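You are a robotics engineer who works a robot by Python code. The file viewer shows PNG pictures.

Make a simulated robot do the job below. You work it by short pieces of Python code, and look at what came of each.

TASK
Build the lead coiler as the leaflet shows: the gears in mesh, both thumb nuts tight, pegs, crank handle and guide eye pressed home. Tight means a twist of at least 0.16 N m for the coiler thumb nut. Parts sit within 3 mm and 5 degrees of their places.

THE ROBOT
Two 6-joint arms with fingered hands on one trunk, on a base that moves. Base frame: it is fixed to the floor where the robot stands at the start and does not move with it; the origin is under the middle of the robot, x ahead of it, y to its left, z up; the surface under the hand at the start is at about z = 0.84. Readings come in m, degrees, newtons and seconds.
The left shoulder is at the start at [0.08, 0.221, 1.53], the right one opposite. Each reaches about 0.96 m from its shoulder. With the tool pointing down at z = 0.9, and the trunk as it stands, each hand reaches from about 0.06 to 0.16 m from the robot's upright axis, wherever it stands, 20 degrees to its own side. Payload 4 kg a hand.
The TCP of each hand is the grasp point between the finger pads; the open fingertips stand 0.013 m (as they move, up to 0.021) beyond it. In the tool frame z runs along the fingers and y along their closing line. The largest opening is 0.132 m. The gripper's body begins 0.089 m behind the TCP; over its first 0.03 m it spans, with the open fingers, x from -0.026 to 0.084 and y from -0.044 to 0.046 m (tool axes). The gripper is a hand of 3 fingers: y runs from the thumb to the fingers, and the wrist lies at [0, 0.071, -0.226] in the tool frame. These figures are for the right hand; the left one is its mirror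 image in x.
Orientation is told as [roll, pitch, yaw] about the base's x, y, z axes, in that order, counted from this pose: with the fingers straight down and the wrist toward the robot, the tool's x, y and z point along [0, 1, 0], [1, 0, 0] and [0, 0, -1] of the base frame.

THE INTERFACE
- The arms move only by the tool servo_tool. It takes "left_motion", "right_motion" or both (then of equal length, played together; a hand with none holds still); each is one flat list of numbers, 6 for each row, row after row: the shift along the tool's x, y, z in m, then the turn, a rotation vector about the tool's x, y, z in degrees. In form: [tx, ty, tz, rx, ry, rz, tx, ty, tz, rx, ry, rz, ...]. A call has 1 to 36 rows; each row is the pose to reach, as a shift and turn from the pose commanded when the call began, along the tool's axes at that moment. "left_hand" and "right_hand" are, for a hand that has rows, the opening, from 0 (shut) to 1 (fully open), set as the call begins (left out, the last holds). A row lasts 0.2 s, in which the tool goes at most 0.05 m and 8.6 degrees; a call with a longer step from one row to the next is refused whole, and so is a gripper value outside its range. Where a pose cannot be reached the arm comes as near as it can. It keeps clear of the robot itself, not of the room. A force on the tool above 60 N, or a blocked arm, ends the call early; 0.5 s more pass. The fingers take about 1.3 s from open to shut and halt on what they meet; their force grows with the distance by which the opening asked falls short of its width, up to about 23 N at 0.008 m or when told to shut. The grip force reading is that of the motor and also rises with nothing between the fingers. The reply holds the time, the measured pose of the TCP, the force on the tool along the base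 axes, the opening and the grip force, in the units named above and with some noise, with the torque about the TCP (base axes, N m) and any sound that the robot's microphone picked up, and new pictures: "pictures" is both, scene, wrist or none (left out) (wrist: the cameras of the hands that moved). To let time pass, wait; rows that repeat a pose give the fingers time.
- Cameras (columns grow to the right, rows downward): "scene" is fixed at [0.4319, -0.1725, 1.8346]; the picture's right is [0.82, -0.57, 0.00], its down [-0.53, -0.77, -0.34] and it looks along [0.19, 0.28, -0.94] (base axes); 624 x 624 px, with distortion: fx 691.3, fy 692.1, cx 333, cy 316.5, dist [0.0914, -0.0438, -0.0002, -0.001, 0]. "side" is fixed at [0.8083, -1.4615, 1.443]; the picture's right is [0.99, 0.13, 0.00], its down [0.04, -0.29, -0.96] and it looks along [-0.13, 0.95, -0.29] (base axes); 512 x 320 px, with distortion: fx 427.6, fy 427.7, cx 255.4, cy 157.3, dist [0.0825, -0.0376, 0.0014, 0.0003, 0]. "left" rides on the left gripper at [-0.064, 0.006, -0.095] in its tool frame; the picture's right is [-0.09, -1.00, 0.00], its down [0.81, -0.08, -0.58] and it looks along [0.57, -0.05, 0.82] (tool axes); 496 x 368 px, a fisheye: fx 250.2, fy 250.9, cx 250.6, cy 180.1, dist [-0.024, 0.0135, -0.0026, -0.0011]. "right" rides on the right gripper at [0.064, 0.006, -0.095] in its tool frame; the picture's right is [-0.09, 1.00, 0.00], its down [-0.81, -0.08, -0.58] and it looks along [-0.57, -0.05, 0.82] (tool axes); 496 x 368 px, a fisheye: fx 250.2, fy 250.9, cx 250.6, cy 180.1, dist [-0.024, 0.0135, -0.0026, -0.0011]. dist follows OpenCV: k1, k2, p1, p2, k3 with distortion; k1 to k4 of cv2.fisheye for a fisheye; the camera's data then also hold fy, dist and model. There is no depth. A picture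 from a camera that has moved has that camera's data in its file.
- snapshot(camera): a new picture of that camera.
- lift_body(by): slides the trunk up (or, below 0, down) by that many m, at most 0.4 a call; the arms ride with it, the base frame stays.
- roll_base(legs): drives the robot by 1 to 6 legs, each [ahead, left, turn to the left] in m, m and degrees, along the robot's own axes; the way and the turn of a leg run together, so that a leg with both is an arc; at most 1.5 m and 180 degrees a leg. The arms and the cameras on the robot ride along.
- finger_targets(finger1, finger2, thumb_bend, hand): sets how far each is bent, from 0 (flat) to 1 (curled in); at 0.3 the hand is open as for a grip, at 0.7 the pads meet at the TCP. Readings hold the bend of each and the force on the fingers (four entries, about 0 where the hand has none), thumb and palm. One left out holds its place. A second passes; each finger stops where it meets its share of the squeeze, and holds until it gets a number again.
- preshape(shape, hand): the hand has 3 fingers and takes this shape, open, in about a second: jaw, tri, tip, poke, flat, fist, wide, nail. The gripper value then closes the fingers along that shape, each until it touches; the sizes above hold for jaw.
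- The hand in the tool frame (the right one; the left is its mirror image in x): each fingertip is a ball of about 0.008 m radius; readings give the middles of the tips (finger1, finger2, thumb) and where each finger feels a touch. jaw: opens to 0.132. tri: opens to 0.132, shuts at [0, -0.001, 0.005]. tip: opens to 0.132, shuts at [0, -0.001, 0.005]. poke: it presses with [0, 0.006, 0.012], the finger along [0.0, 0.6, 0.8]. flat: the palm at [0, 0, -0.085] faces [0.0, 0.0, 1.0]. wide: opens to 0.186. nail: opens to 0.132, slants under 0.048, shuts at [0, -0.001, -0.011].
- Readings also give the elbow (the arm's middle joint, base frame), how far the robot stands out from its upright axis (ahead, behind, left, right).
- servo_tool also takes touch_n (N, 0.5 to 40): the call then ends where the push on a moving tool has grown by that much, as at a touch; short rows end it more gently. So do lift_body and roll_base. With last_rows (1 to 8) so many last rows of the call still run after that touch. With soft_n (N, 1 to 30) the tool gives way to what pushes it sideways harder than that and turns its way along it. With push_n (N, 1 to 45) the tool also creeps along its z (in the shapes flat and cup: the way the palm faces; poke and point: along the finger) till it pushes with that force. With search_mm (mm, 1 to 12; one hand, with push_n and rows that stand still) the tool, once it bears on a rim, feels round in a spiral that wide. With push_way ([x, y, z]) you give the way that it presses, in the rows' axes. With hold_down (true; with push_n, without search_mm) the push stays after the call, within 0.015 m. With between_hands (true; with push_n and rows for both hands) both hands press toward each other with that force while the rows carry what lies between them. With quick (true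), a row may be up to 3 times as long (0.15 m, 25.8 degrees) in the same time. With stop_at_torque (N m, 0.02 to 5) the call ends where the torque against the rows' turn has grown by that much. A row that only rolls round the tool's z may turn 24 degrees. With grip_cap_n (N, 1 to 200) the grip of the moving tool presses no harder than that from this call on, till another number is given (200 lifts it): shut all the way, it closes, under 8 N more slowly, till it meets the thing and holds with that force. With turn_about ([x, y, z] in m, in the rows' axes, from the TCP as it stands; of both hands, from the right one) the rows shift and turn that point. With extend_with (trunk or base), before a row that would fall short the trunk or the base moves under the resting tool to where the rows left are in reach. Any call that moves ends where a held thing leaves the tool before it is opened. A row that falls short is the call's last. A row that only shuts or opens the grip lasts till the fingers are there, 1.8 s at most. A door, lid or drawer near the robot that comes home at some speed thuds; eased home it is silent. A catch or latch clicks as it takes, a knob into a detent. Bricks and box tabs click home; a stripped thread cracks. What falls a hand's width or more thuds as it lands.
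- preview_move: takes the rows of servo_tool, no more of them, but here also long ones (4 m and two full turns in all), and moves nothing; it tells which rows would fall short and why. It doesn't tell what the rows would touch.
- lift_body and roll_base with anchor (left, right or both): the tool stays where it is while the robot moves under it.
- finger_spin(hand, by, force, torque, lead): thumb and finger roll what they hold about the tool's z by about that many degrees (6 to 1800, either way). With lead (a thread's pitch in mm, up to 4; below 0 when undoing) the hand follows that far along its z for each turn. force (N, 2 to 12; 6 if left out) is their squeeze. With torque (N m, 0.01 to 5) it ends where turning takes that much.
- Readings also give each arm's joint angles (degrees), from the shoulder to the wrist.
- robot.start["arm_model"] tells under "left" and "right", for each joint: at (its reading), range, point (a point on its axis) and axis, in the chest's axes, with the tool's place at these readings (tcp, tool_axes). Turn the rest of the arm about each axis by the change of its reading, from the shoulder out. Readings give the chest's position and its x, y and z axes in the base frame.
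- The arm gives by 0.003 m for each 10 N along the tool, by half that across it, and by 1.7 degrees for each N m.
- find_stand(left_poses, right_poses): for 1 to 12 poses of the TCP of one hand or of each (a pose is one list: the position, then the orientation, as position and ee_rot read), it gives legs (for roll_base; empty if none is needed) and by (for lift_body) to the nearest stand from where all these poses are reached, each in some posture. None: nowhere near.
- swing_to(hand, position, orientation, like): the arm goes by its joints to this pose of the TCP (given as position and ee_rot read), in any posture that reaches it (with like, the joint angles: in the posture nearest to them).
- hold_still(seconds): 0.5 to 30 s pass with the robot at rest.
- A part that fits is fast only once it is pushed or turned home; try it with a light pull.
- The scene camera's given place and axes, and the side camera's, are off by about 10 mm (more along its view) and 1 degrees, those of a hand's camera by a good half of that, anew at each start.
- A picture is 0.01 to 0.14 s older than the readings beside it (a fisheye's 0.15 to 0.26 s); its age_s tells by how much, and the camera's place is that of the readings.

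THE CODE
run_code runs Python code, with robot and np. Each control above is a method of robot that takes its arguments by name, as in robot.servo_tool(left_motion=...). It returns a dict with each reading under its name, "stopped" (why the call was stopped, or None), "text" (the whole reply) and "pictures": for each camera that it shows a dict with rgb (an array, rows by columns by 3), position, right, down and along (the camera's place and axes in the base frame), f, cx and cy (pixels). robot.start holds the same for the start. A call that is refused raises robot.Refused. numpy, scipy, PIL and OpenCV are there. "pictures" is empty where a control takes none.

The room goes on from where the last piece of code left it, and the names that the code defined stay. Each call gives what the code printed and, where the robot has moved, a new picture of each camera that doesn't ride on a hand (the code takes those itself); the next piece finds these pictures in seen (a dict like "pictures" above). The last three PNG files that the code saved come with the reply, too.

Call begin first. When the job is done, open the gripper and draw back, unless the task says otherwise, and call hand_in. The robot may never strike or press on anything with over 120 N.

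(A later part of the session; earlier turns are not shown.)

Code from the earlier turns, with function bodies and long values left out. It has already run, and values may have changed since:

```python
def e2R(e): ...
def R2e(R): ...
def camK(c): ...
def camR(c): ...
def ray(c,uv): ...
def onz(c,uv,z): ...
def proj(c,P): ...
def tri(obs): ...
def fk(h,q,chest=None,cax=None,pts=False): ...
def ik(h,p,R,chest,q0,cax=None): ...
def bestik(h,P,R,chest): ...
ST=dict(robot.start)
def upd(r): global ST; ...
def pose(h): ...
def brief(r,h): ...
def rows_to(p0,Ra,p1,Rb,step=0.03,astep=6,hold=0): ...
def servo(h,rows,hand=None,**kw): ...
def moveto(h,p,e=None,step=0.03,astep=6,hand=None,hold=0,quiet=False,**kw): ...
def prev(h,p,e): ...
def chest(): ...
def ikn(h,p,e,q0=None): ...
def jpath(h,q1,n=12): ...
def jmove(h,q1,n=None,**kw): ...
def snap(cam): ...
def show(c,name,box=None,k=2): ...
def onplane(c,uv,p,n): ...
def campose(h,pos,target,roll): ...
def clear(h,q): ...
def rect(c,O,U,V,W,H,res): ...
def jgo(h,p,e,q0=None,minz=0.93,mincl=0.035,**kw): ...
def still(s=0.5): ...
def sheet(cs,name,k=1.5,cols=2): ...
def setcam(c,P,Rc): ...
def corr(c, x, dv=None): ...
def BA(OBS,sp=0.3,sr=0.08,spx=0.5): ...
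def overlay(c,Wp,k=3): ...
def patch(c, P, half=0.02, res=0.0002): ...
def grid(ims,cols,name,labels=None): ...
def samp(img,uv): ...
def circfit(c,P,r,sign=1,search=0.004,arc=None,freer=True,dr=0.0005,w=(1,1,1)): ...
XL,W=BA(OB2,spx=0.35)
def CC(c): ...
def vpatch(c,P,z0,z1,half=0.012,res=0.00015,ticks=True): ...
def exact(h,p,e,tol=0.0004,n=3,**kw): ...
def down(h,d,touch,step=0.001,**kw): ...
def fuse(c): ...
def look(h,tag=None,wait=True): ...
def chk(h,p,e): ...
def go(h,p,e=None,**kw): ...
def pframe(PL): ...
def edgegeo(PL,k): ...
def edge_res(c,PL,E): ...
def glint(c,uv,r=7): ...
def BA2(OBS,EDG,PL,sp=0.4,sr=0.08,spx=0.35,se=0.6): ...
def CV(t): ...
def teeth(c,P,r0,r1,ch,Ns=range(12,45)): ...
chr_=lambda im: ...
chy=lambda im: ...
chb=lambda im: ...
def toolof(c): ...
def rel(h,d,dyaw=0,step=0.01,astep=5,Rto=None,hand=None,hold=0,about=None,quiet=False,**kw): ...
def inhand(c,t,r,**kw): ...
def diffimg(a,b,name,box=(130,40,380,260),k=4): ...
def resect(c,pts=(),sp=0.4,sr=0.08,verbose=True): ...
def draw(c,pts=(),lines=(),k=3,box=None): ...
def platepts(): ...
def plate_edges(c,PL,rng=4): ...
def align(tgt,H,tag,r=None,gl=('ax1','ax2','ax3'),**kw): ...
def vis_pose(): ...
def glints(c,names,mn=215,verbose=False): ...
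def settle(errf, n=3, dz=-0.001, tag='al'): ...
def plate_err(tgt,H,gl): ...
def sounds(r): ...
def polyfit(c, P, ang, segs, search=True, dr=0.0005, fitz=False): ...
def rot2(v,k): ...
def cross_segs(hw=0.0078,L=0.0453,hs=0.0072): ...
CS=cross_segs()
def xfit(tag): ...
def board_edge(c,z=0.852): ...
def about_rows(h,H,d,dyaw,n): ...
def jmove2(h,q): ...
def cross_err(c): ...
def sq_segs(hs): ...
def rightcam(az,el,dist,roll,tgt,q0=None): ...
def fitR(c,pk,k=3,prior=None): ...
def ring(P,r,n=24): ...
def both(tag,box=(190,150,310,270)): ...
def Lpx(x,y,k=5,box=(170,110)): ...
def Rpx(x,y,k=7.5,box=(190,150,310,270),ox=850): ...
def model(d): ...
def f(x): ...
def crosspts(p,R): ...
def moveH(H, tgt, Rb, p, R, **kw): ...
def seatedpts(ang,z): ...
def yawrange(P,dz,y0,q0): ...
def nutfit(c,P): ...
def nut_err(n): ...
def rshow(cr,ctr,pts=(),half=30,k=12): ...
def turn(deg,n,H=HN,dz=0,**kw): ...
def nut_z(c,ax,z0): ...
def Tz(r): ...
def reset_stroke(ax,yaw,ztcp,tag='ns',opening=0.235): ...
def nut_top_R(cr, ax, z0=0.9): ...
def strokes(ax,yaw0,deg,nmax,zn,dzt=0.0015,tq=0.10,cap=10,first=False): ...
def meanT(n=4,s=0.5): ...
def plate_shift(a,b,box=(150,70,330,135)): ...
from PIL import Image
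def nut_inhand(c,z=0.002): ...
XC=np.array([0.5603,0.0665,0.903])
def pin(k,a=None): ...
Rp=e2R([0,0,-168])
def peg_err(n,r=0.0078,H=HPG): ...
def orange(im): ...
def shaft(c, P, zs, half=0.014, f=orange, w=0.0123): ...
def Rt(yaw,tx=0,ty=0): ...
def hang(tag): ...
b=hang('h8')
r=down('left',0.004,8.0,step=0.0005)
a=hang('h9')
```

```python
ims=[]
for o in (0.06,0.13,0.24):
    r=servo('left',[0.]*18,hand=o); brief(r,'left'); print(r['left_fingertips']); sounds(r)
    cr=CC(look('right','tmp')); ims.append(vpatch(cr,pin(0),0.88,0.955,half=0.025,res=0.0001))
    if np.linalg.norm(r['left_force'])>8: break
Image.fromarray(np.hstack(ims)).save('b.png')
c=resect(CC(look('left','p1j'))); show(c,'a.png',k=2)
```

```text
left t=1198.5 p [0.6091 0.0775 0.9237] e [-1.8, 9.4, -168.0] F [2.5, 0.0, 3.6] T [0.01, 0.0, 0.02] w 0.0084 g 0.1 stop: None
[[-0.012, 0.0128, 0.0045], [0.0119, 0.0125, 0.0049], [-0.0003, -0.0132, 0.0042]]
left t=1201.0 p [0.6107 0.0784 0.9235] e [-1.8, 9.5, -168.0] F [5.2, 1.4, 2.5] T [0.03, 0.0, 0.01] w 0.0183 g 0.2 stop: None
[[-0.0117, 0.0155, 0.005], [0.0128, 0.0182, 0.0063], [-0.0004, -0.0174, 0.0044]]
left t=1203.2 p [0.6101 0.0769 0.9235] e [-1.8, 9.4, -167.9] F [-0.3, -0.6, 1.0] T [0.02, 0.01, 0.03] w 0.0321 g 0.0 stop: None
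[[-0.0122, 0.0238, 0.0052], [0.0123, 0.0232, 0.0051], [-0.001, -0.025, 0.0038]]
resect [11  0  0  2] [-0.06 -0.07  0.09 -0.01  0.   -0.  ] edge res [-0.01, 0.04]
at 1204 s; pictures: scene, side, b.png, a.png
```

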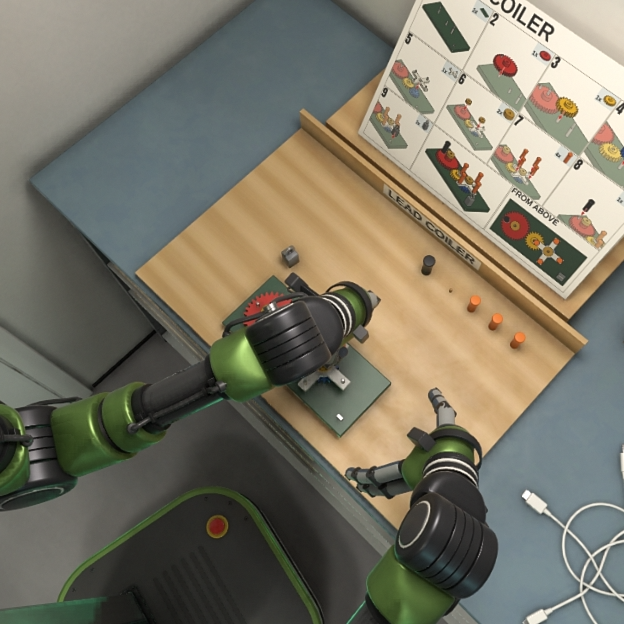

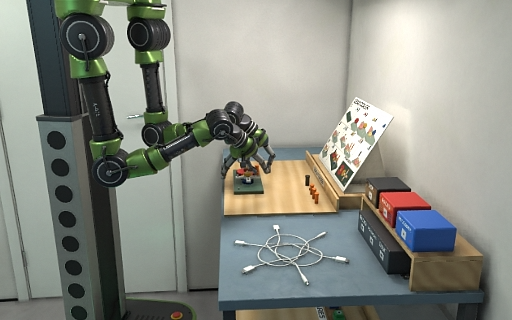

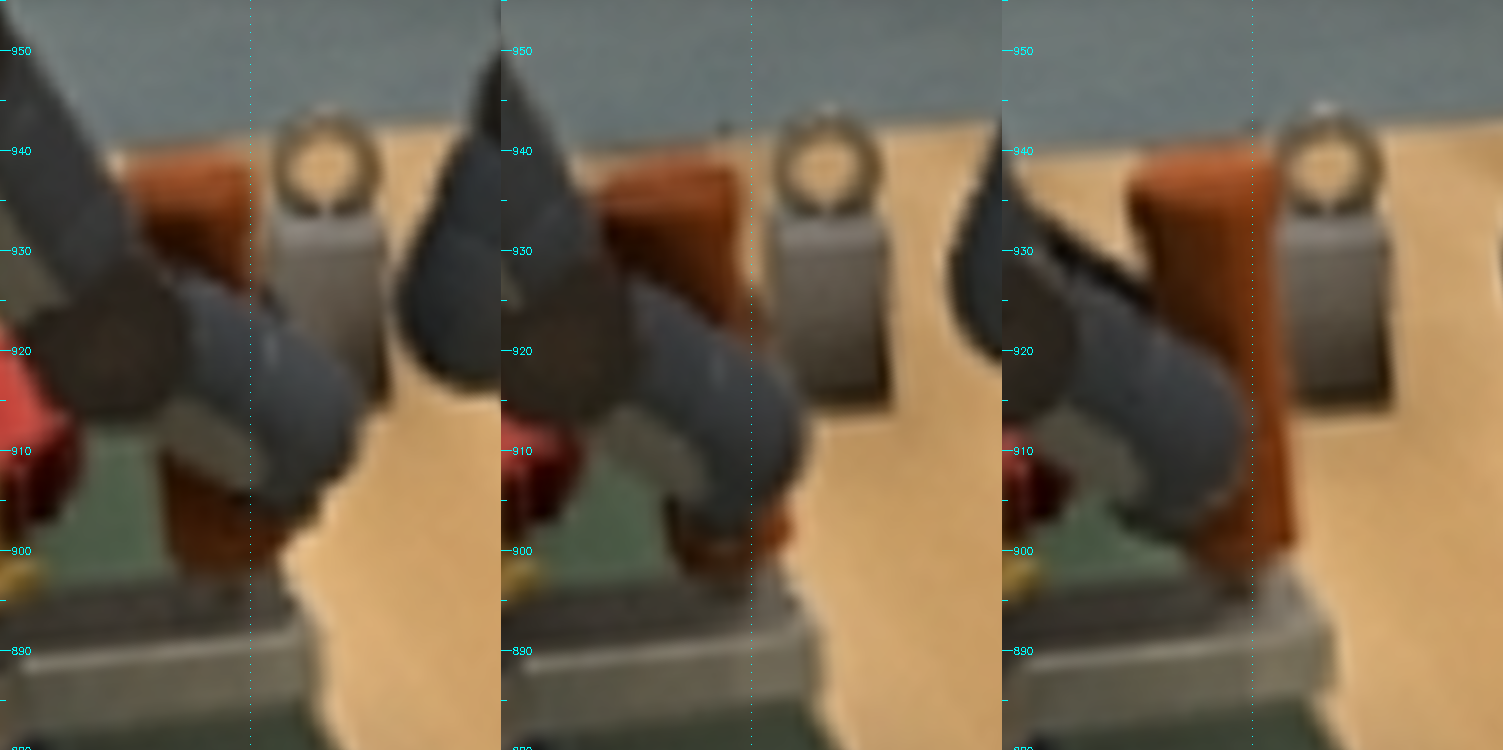

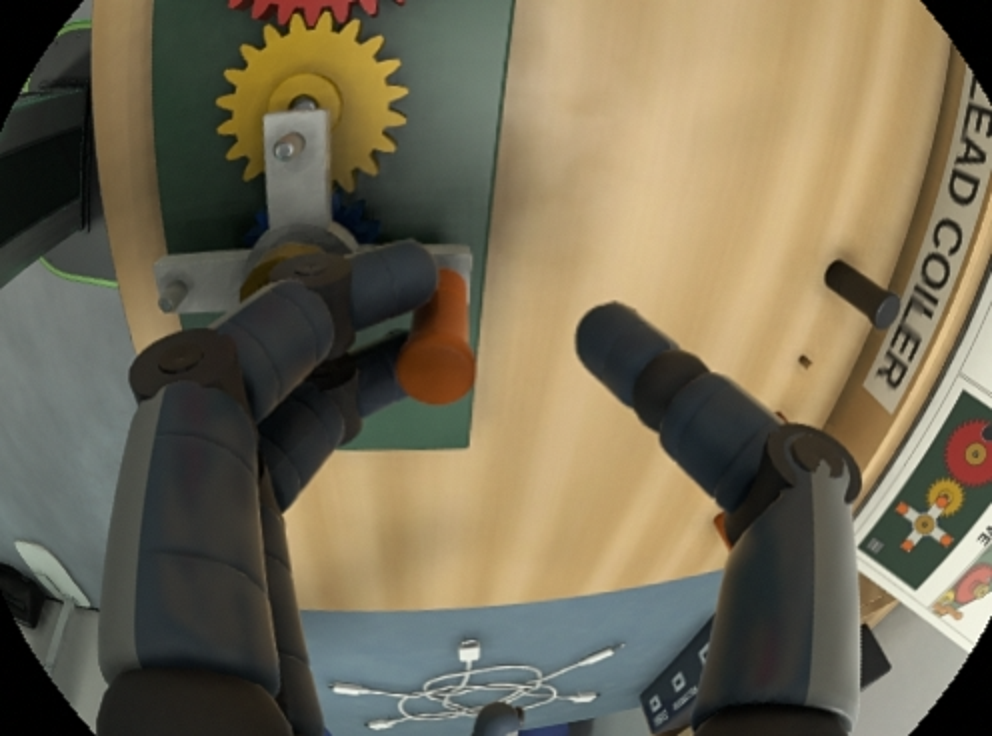

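```python
rel('left',[-0.001,0,0.007],step=0.002)
servo('left',[0.]*18,hand=0.36)
rel('left',[0,0,0.04],step=0.005)
go('left',pin(0)+[0,0,0.07],Rp,step=0.01,astep=3)
c=resect(CC(look('left','p1k'))); cr=CC(look('right','tmp',wait=False))
print(polyfit(c,np.r_[XC[:2],0.893],11.5,CS))
Q=circfit(c,pin(0)+[-0.002,0,0.031],0.0078,sign=0,arc=110,search=0.004,freer=False); print(Q,pin(0))
Image.fromarray(vpatch(cr,pin(0),0.88,0.955,half=0.025,res=0.0001)).save('b.png')
Image.fromarray(draw(c,ring(Q[0],0.0078),k=2)).save('a.png')
```

```text
left t=1205.5 p [0.6078 0.076  0.925 ] e [-1.8, 9.4, -167.9] F [0.3, 0.8, 0.6] T [0.0, 0.04, -0.02] w 0.0321 g 0.1 stop: None
left t=1208.9 p [0.6071 0.0754 0.9656] e [-1.8, 9.5, -168.0] F [-0.3, 0.1, -0.1] T [-0.03, 0.0, -0.01] w 0.0472 g 0.0 stop: None
left t=1210.1 p [0.598  0.0763 0.9731] e [0.0, 0.0, -167.8] F [-0.3, 0.0, -0.6] T [-0.04, 0.0, 0.01] w 0.0475 g 0.1 stop: None
resect [13  0  0  6] [ 0.07  0.13 -0.13  0.03 -0.01 -0.  ] edge res [-0.04, -0.04]
(array([0.5608, 0.0672, 0.893 ]), np.float64(12.875808255469243), np.float64(19.422820587777373))
(array([0.5947, 0.0731, 0.934 ]), 7.8, np.float64(6.6794883286446245)) [0.5975 0.0742 0.903 ]
at 1211 s; pictures: scene, side, b.png, a.png
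```

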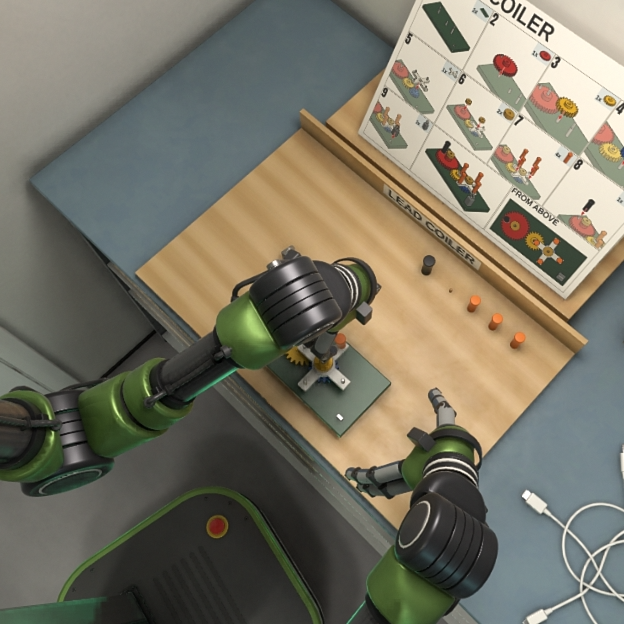

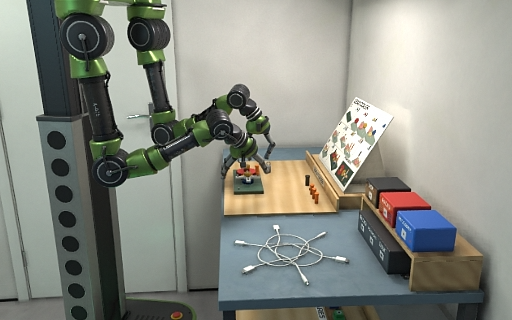

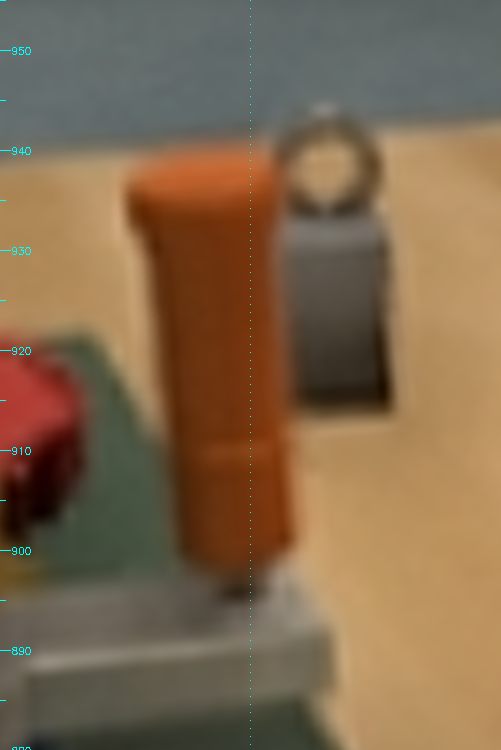

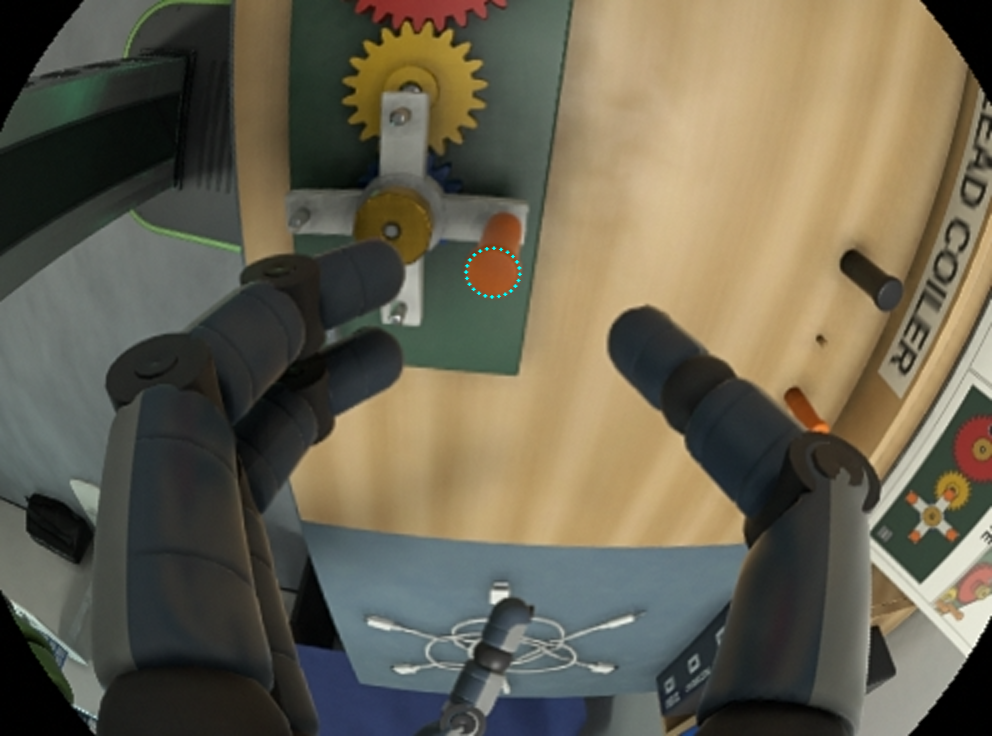

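```python
r=upd(robot.preshape(shape='poke',hand='left')); print(r['left_fingertips'],r['left_bend'])
c=resect(CC(look('left','poke'))); cr=CC(look('right','tmp',wait=False)); p,R=toolof(c); print(p)
Image.fromarray(vpatch(cr,p,0.89,1.05,half=0.09,res=0.0002)).save('b.png')
Image.fromarray(draw(c,[p+R@[0,0.006,0.012]],k=2)).save('a.png')
```

```text
[[-0.0113, 0.0123, -0.0191], [0.0121, 0.0133, -0.0195], [-0.0005, 0.0263, -0.0119]] [0.75, 0.75, 0.71]
resect [0 0 0 7] [ 0.18  0.03 -0.08  0.01 -0.03  0.01] edge res [-0.03]
[0.5983 0.0755 0.9735]
at 1213 s; pictures: scene, side, b.png, a.png
```

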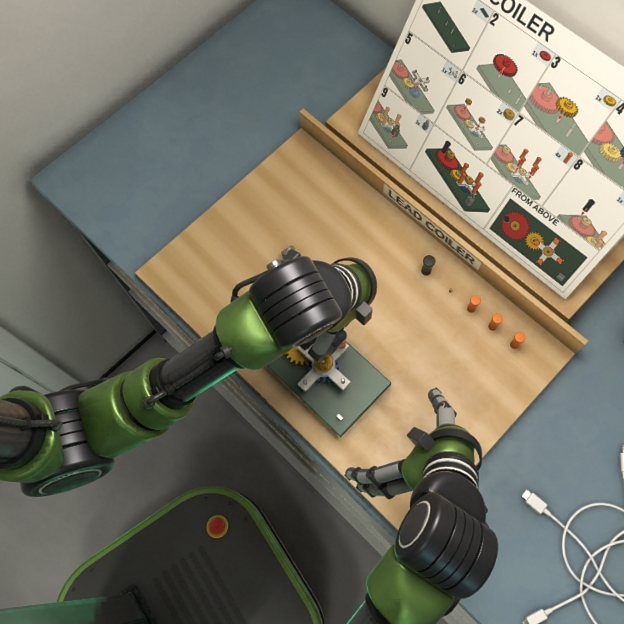

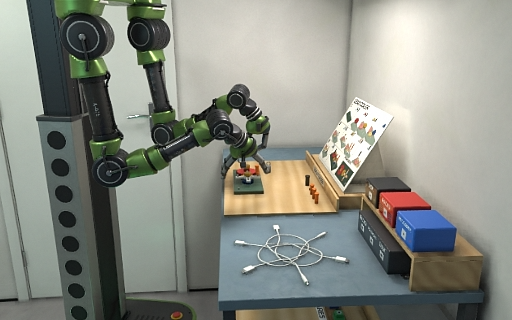

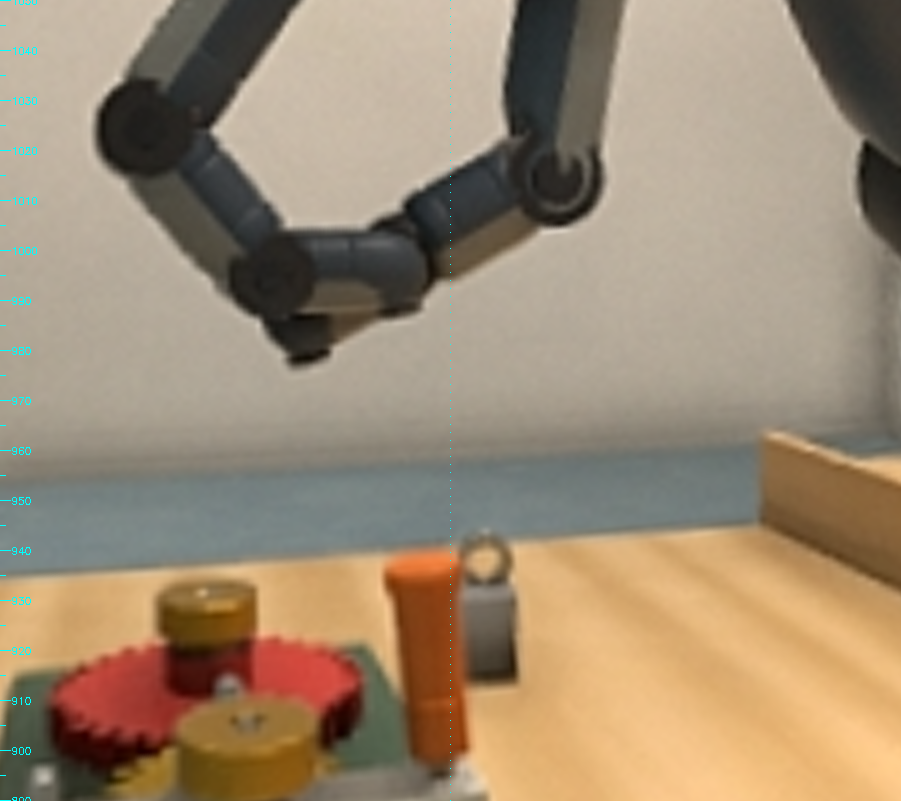

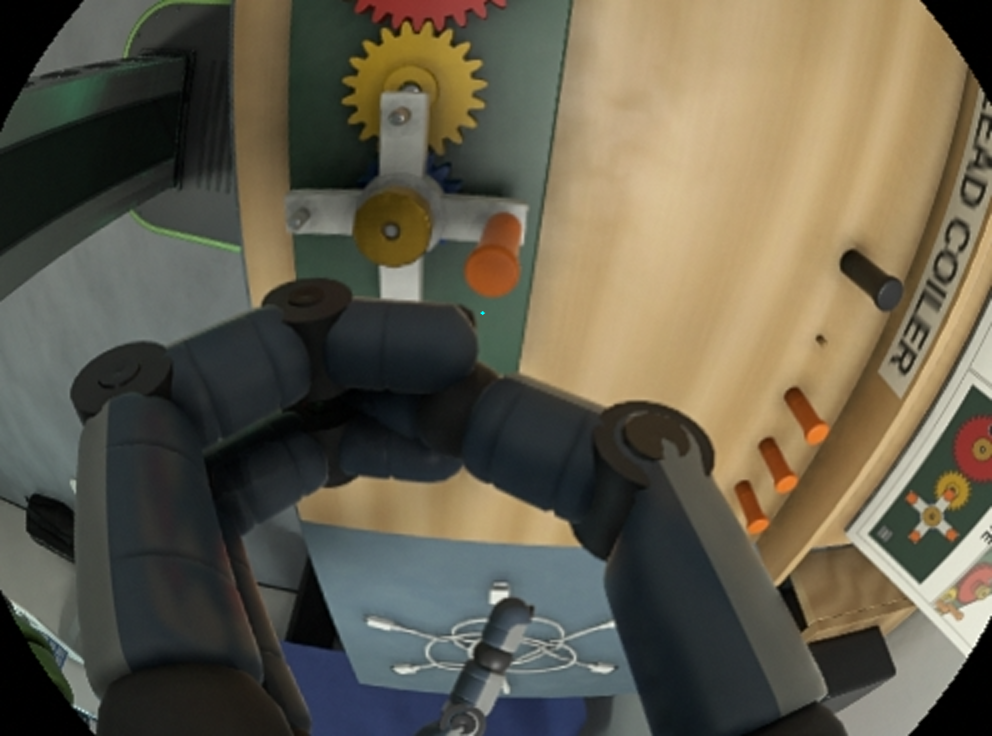

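```python
r=still(1.0); print(r['left_fingertips'],r['left_bend'],r['left_finger forces'],r['left_finger_force'],r['left_shape'],r['left_width'])
r=upd(robot.preshape(shape='tip',hand='left')); print(r['left_fingertips'],r['left_bend'])
r=servo('left',[0.]*18,hand=0.05,grip_cap_n=200); print(r['left_fingertips'],r['left_bend'])
c=resect(CC(look('left','poke2'))); cr=CC(look('right','tmp',wait=False)); p,R=toolof(c); print(p)
Image.fromarray(vpatch(cr,p,0.92,1.05,half=0.06,res=0.00015)).save('b.png')
```

```text
[[-0.0111, 0.0135, -0.0224], [0.0118, 0.0145, -0.0223], [-0.0004, 0.0273, -0.0144]] [0.75, 0.75, 0.75] [0.0, 0.1, 0.0, 0.0, 0.1, 0.0] 0.1 poke 0.0
[[-0.0116, 0.0719, 0.006], [0.012, 0.0678, 0.0053], [-0.0005, -0.0678, 0.0074]] [0.31, 0.33, 0.31]
[[-0.0119, 0.012, 0.0055], [0.0121, 0.0116, 0.0048], [0.0007, -0.0127, 0.0034]] [0.68, 0.68, 0.68]
resect [ 3  0  0 15] [ 0.15  0.12 -0.14  0.03 -0.02  0.01] edge res [-0.03, -0.04]
[0.5983 0.0756 0.9734]
at 1218 s; pictures: scene, side, b.png
```

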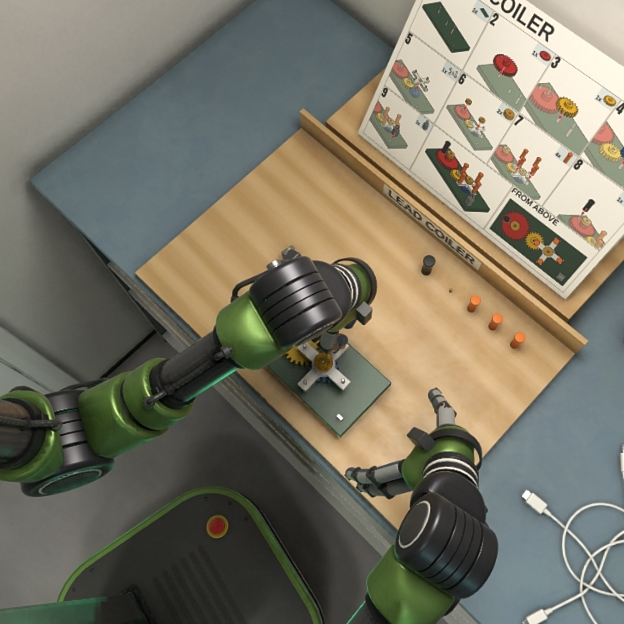

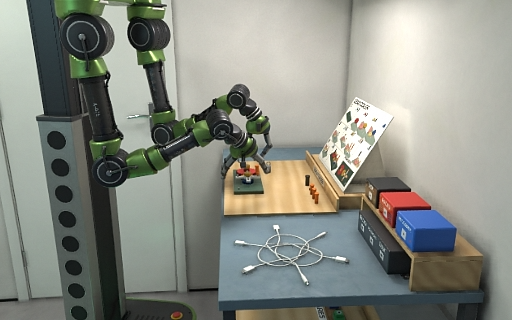

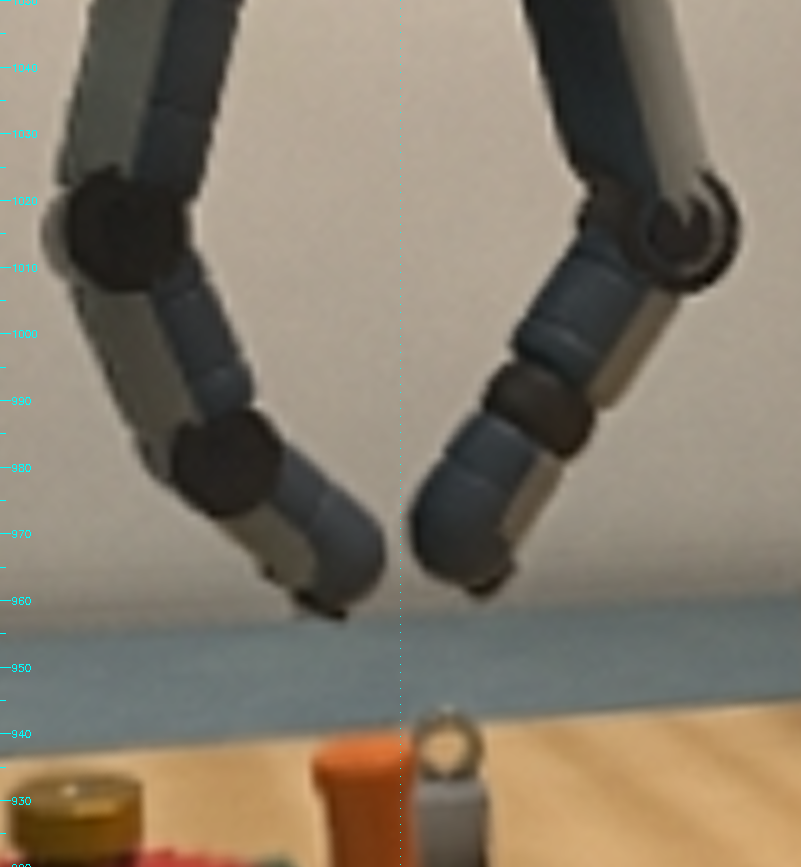

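```python
HT=np.array([0,-0.0135,0.013]); RT=Rt(-168,10)
tg=np.array([0.5955,0.0742,0.9355])
moveH(HT,tg+[0,0,0.008],RT,p,R,step=0.004)
c=settle(plate_err(tg,HT,[]),2,dz=-0.001)
r=down('left',0.010,3.0,step=0.0007); sounds(r)
c=resect(CC(look('left','pr1'))); cr=CC(look('right','tmp',wait=False)); p,R=toolof(c); print(p+R@HT,ST['left_fingertips'],ST.get('left_touch'))
Image.fromarray(vpatch(cr,pin(0),0.88,0.965,half=0.035,res=0.0001)).save('b.png')
Image.fromarray(draw(c,[p+R@HT],k=5,box=(170,80,350,240))).save('a.png')
```

```text
tcp [0.5797 0.0705 0.9536] [  -0.38    9.63 -168.25] 0  err mm [ 0.66  0.49 -7.53]
  tcp [0.5804 0.0714 0.9532] [  -0.29    9.61 -168.25] 0  err mm [-0.07 -0.45 -7.17]
left t=1224.8 p [0.5803 0.0719 0.9472] e [-0.4, 9.8, -168.3] F [0.4, 0.0, 2.1] T [0.0, -0.05, 0.0] w 0.0069 g 0.1 stop: stopped in row 11 (left hand): the force on the tool changed by as much as was asked; the commanded pose now lies on the row's line, as far along as the tool got
resect [ 6  0 22  0] [-0.38 -0.42  0.11 -0.08  0.03  0.  ] edge res [0.11, -0.0]
[0.5955 0.0742 0.937 ] [[-0.0119, 0.012, 0.0055], [0.0121, 0.0116, 0.0048], [0.0007, -0.0127, 0.0034]] [None, None, [-0.0003, -0.0132, 0.0143]]
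at 1225 s; pictures: scene, side, b.png, a.png
```

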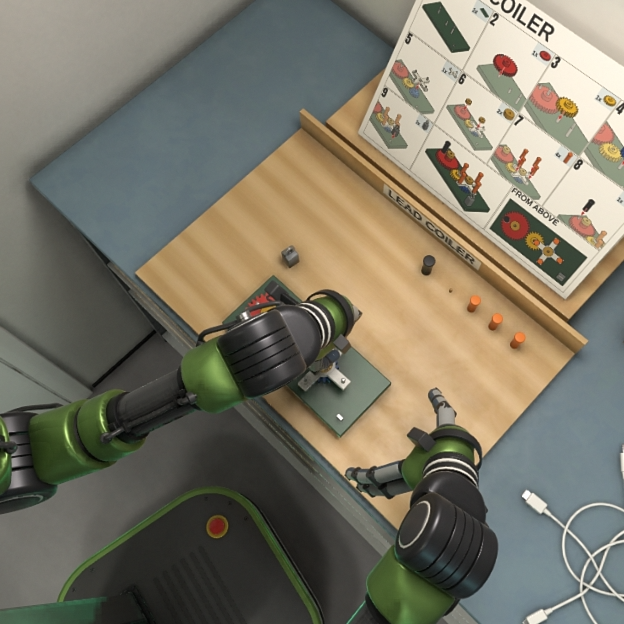

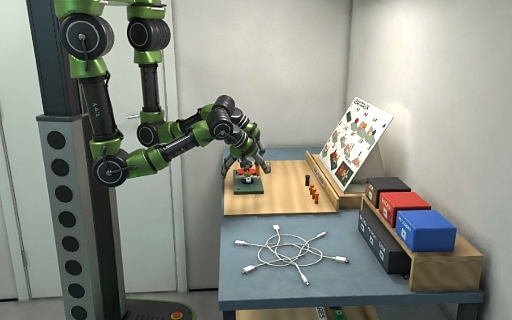

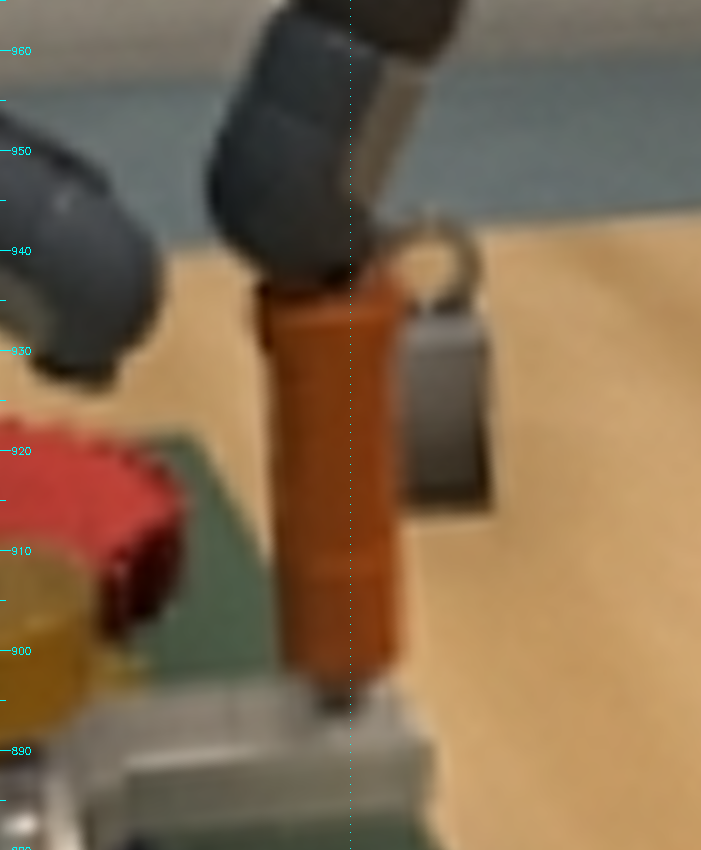

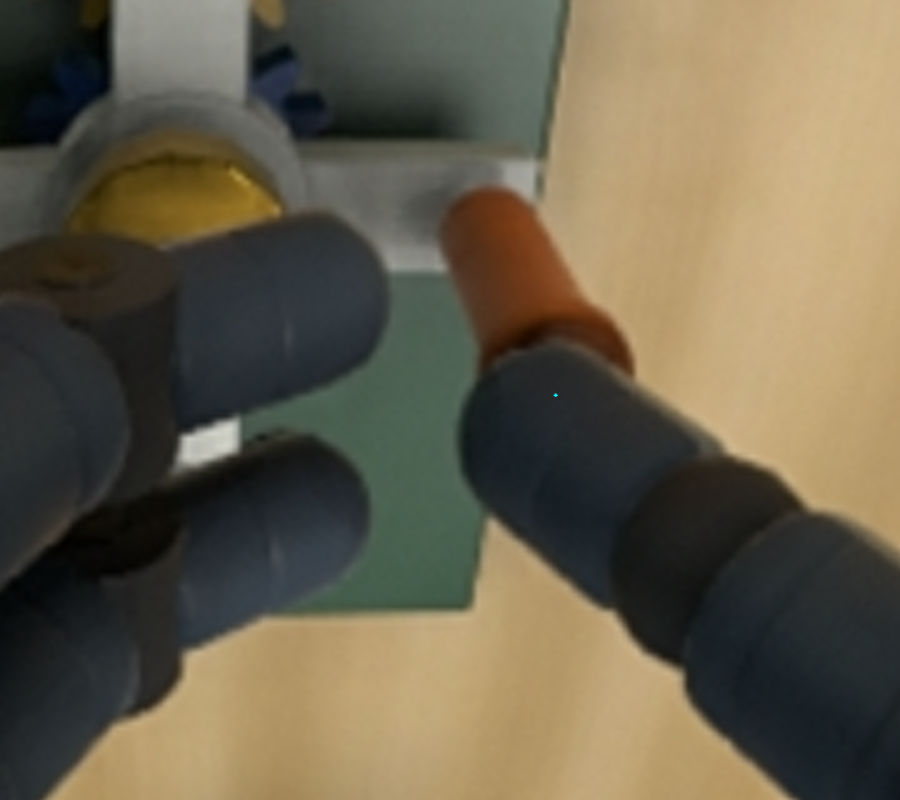

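```python
HT=np.array([0,-0.0132,0.0143])
rel('left',[0.0012,0.0002,-0.001],hold=1)
ims=[]
for i in range(3):
    r=down('left',0.004,8.0,step=0.0005); sounds(r)
    c=resect(CC(look('left','pr2')),verbose=False); cr=CC(look('right','tmp',wait=False)); p,R=toolof(c); print(p+R@HT,ST['left_fingertips'][2],ST['left_mean force'])
    ims.append(vpatch(cr,pin(0),0.88,0.955,half=0.022,res=0.0001))
    if ST['left_mean force'][2]>17: break
Image.fromarray(np.hstack(ims)).save('b.png')
```

```text
left t=1225.9 p [0.5814 0.0719 0.9472] e [-0.4, 9.7, -168.3] F [-0.6, 0.6, 2.0] T [0.04, 0.0, -0.01] w 0.007 g 0.1 stop: None
left t=1227.8 p [0.5815 0.071  0.9464] e [-0.3, 10.1, -168.3] F [0.6, 0.2, 7.7] T [0.08, -0.14, 0.01] w 0.0066 g 0.1 stop: None
[0.5972 0.0742 0.9338] [-0.0003, -0.0121, 0.0031] [-0.1, 0.44, 8.56]
left t=1230.7 p [0.5824 0.0717 0.9413] e [-0.1, 10.3, -168.1] F [-0.4, 0.7, 8.3] T [0.08, -0.09, 0.01] w 0.0077 g 0.1 stop: None
SOUND ['heard: snap']
[0.5971 0.0739 0.9299] [-0.0003, -0.0121, 0.0031] [0.44, 0.31, 8.64]
left t=1233.2 p [0.5829 0.0705 0.9409] e [0.0, 10.6, -168.1] F [0.4, 0.9, 16.1] T [0.08, -0.26, 0.01] w 0.0066 g 0.0 stop: None
[0.598  0.074  0.9295] [0.0007, -0.0122, 0.0038] [0.71, 1.11, 15.57]
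at 1234 s; pictures: scene, side, b.png
```

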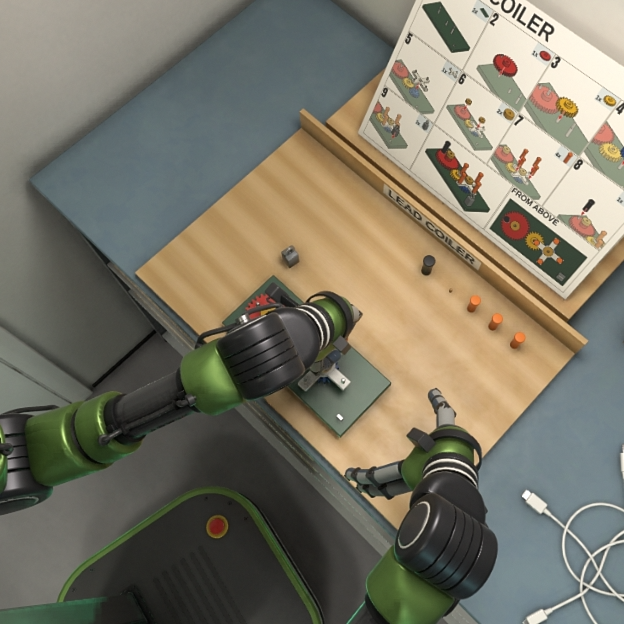

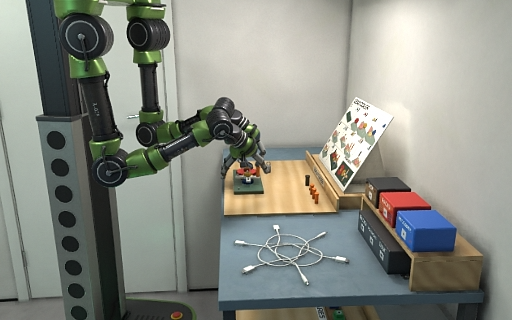

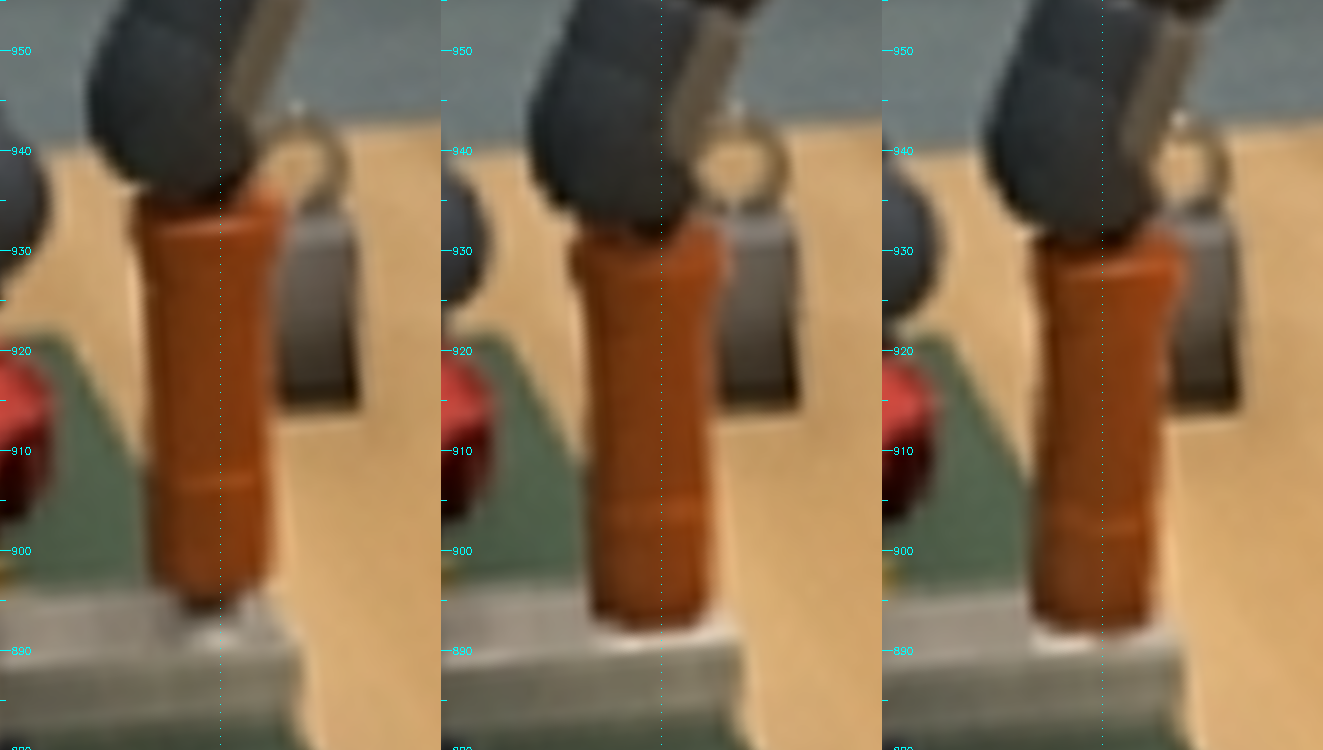

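```python
rel('left',[0,0,0.012],step=0.002); 
go('left',[0.585,0.07,0.975],Rp,hand=0.4,step=0.01,astep=3)
c=resect(CC(look('left','pr3'))); cr=CC(look('right','tmp',wait=False))
print(polyfit(c,np.r_[XC[:2],0.893],11.5,CS))
Q=circfit(c,pin(0)+[0,0,0.027],0.0078,sign=0,arc=110,search=0.004,freer=False); print(Q,pin(0))
Image.fromarray(vpatch(cr,XC,0.865,0.945,half=0.055,res=0.0001)).save('b.png')
Image.fromarray(draw(c,list(ring(Q[0],0.0078))+[pin(k) for k in range(4)],k=2)).save('a.png')
```

```text
left t=1235.5 p [0.5814 0.0715 0.9465] e [0.0, 9.8, -168.2] F [0.5, -0.1, 0.4] T [0.01, 0.01, 0.0] w 0.0072 g 0.1 stop: None
left t=1236.8 p [0.5848 0.0699 0.976 ] e [-0.2, -0.2, -168.2] F [-0.4, -0.3, 0.8] T [-0.01, 0.02, 0.0] w 0.0526 g 0.1 stop: None
resect [18  0  0  4] [ 0.39  0.1  -0.15  0.02 -0.06  0.  ] edge res [-0.0, -0.13]
(array([0.5601, 0.067 , 0.893 ]), np.float64(12.334120092587536), np.float64(25.552889390241955))
(array([0.5976, 0.0748, 0.93  ]), 7.8, np.float64(7.54184116440774)) [0.5975 0.0742 0.903 ]
at 1237 s; pictures: scene, side, b.png, a.png
```

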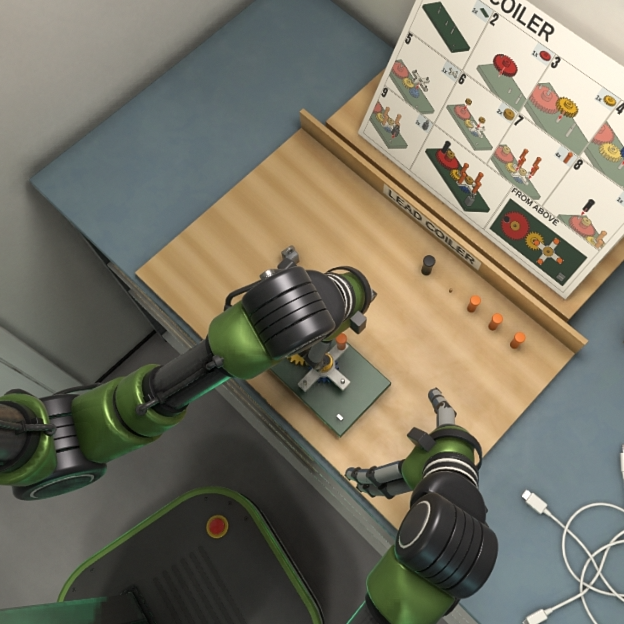

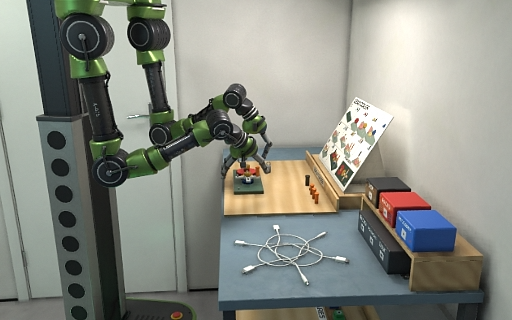

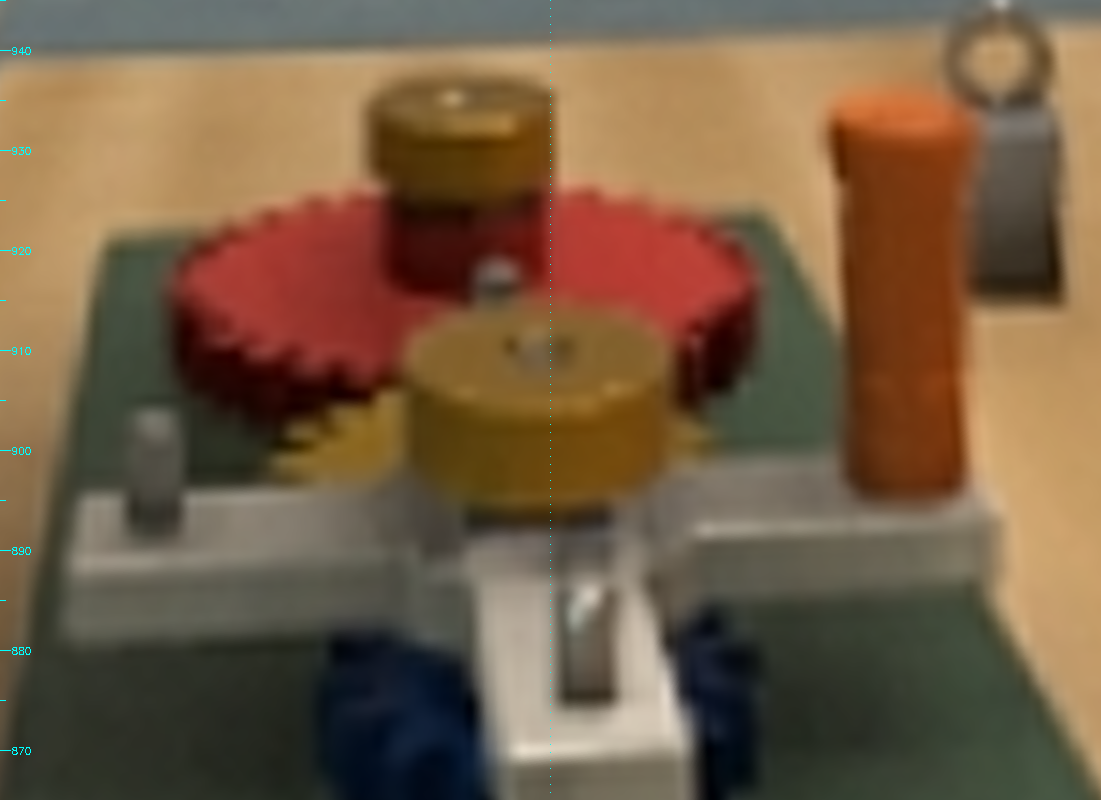

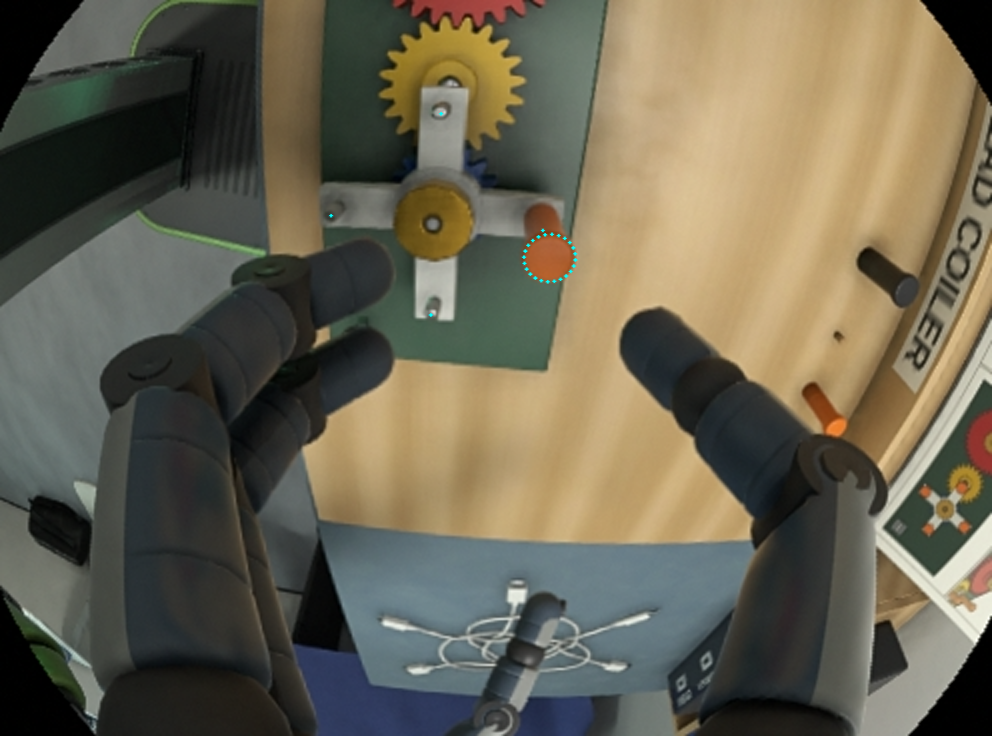

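```python
XA=12.3
HPG=np.array([0,0.0025,0])
def pick(n,r=0.0078,below=0.005,op=0.19,cap=4,H=HPG,R_=None):
    R_=Rp if R_ is None else R_
    go('left',np.r_[W[n][:2]-(R_@H)[:2],0.972],R_,hand=op,quiet=True)
    go('left',np.r_[W[n][:2]-(R_@H)[:2],W[n][2]+0.018],R_,step=0.012,quiet=True)
    c=settle(peg_err(n,r,H),2,dz=-0.002)
    p,R=pose('left'); rel('left',[0,0,W[n][2]-below+0.003-p[2]],step=0.003,quiet=True)
    c=settle(peg_err(n,r,H),3,dz=-0.001)
    c=CC(look('left',n+'c')); print('before',inhand(c,[0,H[1],-below],r,sign=0,arc=110,search=0.003,freer=False),toolof(c)[0])
    rr=servo('left',[0.]*36,hand=0.0,grip_cap_n=cap); brief(rr,'left'); print(rr['left_fingertips'])
    c0=CC(look('left',n+'d')); zt=toolof(c0)[0][2]-W[n][2]; print('zt',zt,inhand(c0,[0,H[1],zt],r,sign=0,arc=110,search=0.003,freer=False))
    return c,c0,zt
c,c0,zt=pick('p2')
rel('left',[0,0,0.004],step=0.001)
c1=CC(look('left','p2e')); print(inhand(c1,[0,0.0025,zt],0.0078,sign=0,arc=110,search=0.003,freer=False),ST['left_fingertips'],ST['left_finger forces'])
still(2.0)
c2=CC(look('left','p2f')); print(inhand(c2,[0,0.0025,zt],0.0078,sign=0,arc=110,search=0.003,freer=False),ST['left_fingertips'])
sheet([draw(x,[],k=4,box=(200,110,300,230)) for x in (c,c0,c1,c2)],'a.png',k=1,cols=4)
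```

```text
tcp [0.8075 0.0211 0.9091] peg [0.805  0.0208 0.8893] 5.74  err mm [ -0.09   0.22 -19.82]
  tcp [0.8077 0.0205 0.9048] peg [0.8036 0.0215 0.8893] 5.99  err mm [ -1.63   1.53 -15.45]
  tcp [0.8076 0.0222 0.8867] peg [0.8039 0.0224 0.8893] 5.54  err mm [-1.26  0.72  2.59]
  tcp [0.8061 0.0229 0.8866] peg [0.8045 0.0216 0.8893] 5.44  err mm [ 0.91 -0.78  2.72]
  tcp [0.8063 0.0226 0.8855] peg [0.8042 0.0227 0.8893] 5.46  err mm [0.37 0.58 3.81]
before (array([-0.0003,  0.0024, -0.005 ]), 7.8) [0.8059 0.0228 0.8849]
left t=1251.1 p [0.8059 0.023  0.8844] e [0.0, 0.1, -168.2] F [-0.1, -0.4, -0.5] T [-0.01, 0.04, -0.01] w 0.0033 g 4.3 stop: None
[[-0.0116, 0.0101, 0.0046], [0.0118, 0.0071, 0.0051], [0.0002, -0.0109, 0.0034]]
zt -0.004426058637097774 (array([-0.0009,  0.0035, -0.0044]), 7.8)
left t=1253.3 p [0.8059 0.0222 0.8869] e [0.0, 0.1, -168.2] F [0.2, -1.1, 0.7] T [0.0, 0.0, 0.0] w 0.0036 g 4.0 stop: None
(array([-0.0007,  0.0034, -0.0044]), 7.8) [[-0.0116, 0.0101, 0.0046], [0.0118, 0.0071, 0.0051], [0.0002, -0.0109, 0.0034]] [2.0, 1.7, 0.1, 0.0, 3.3, 0.0]
(array([-0.0005,  0.0034, -0.0044]), 7.8) [[-0.0116, 0.0101, 0.0046], [0.0118, 0.0071, 0.0051], [0.0002, -0.0109, 0.0034]]
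at 1256 s; pictures: scene, side, a.png
```

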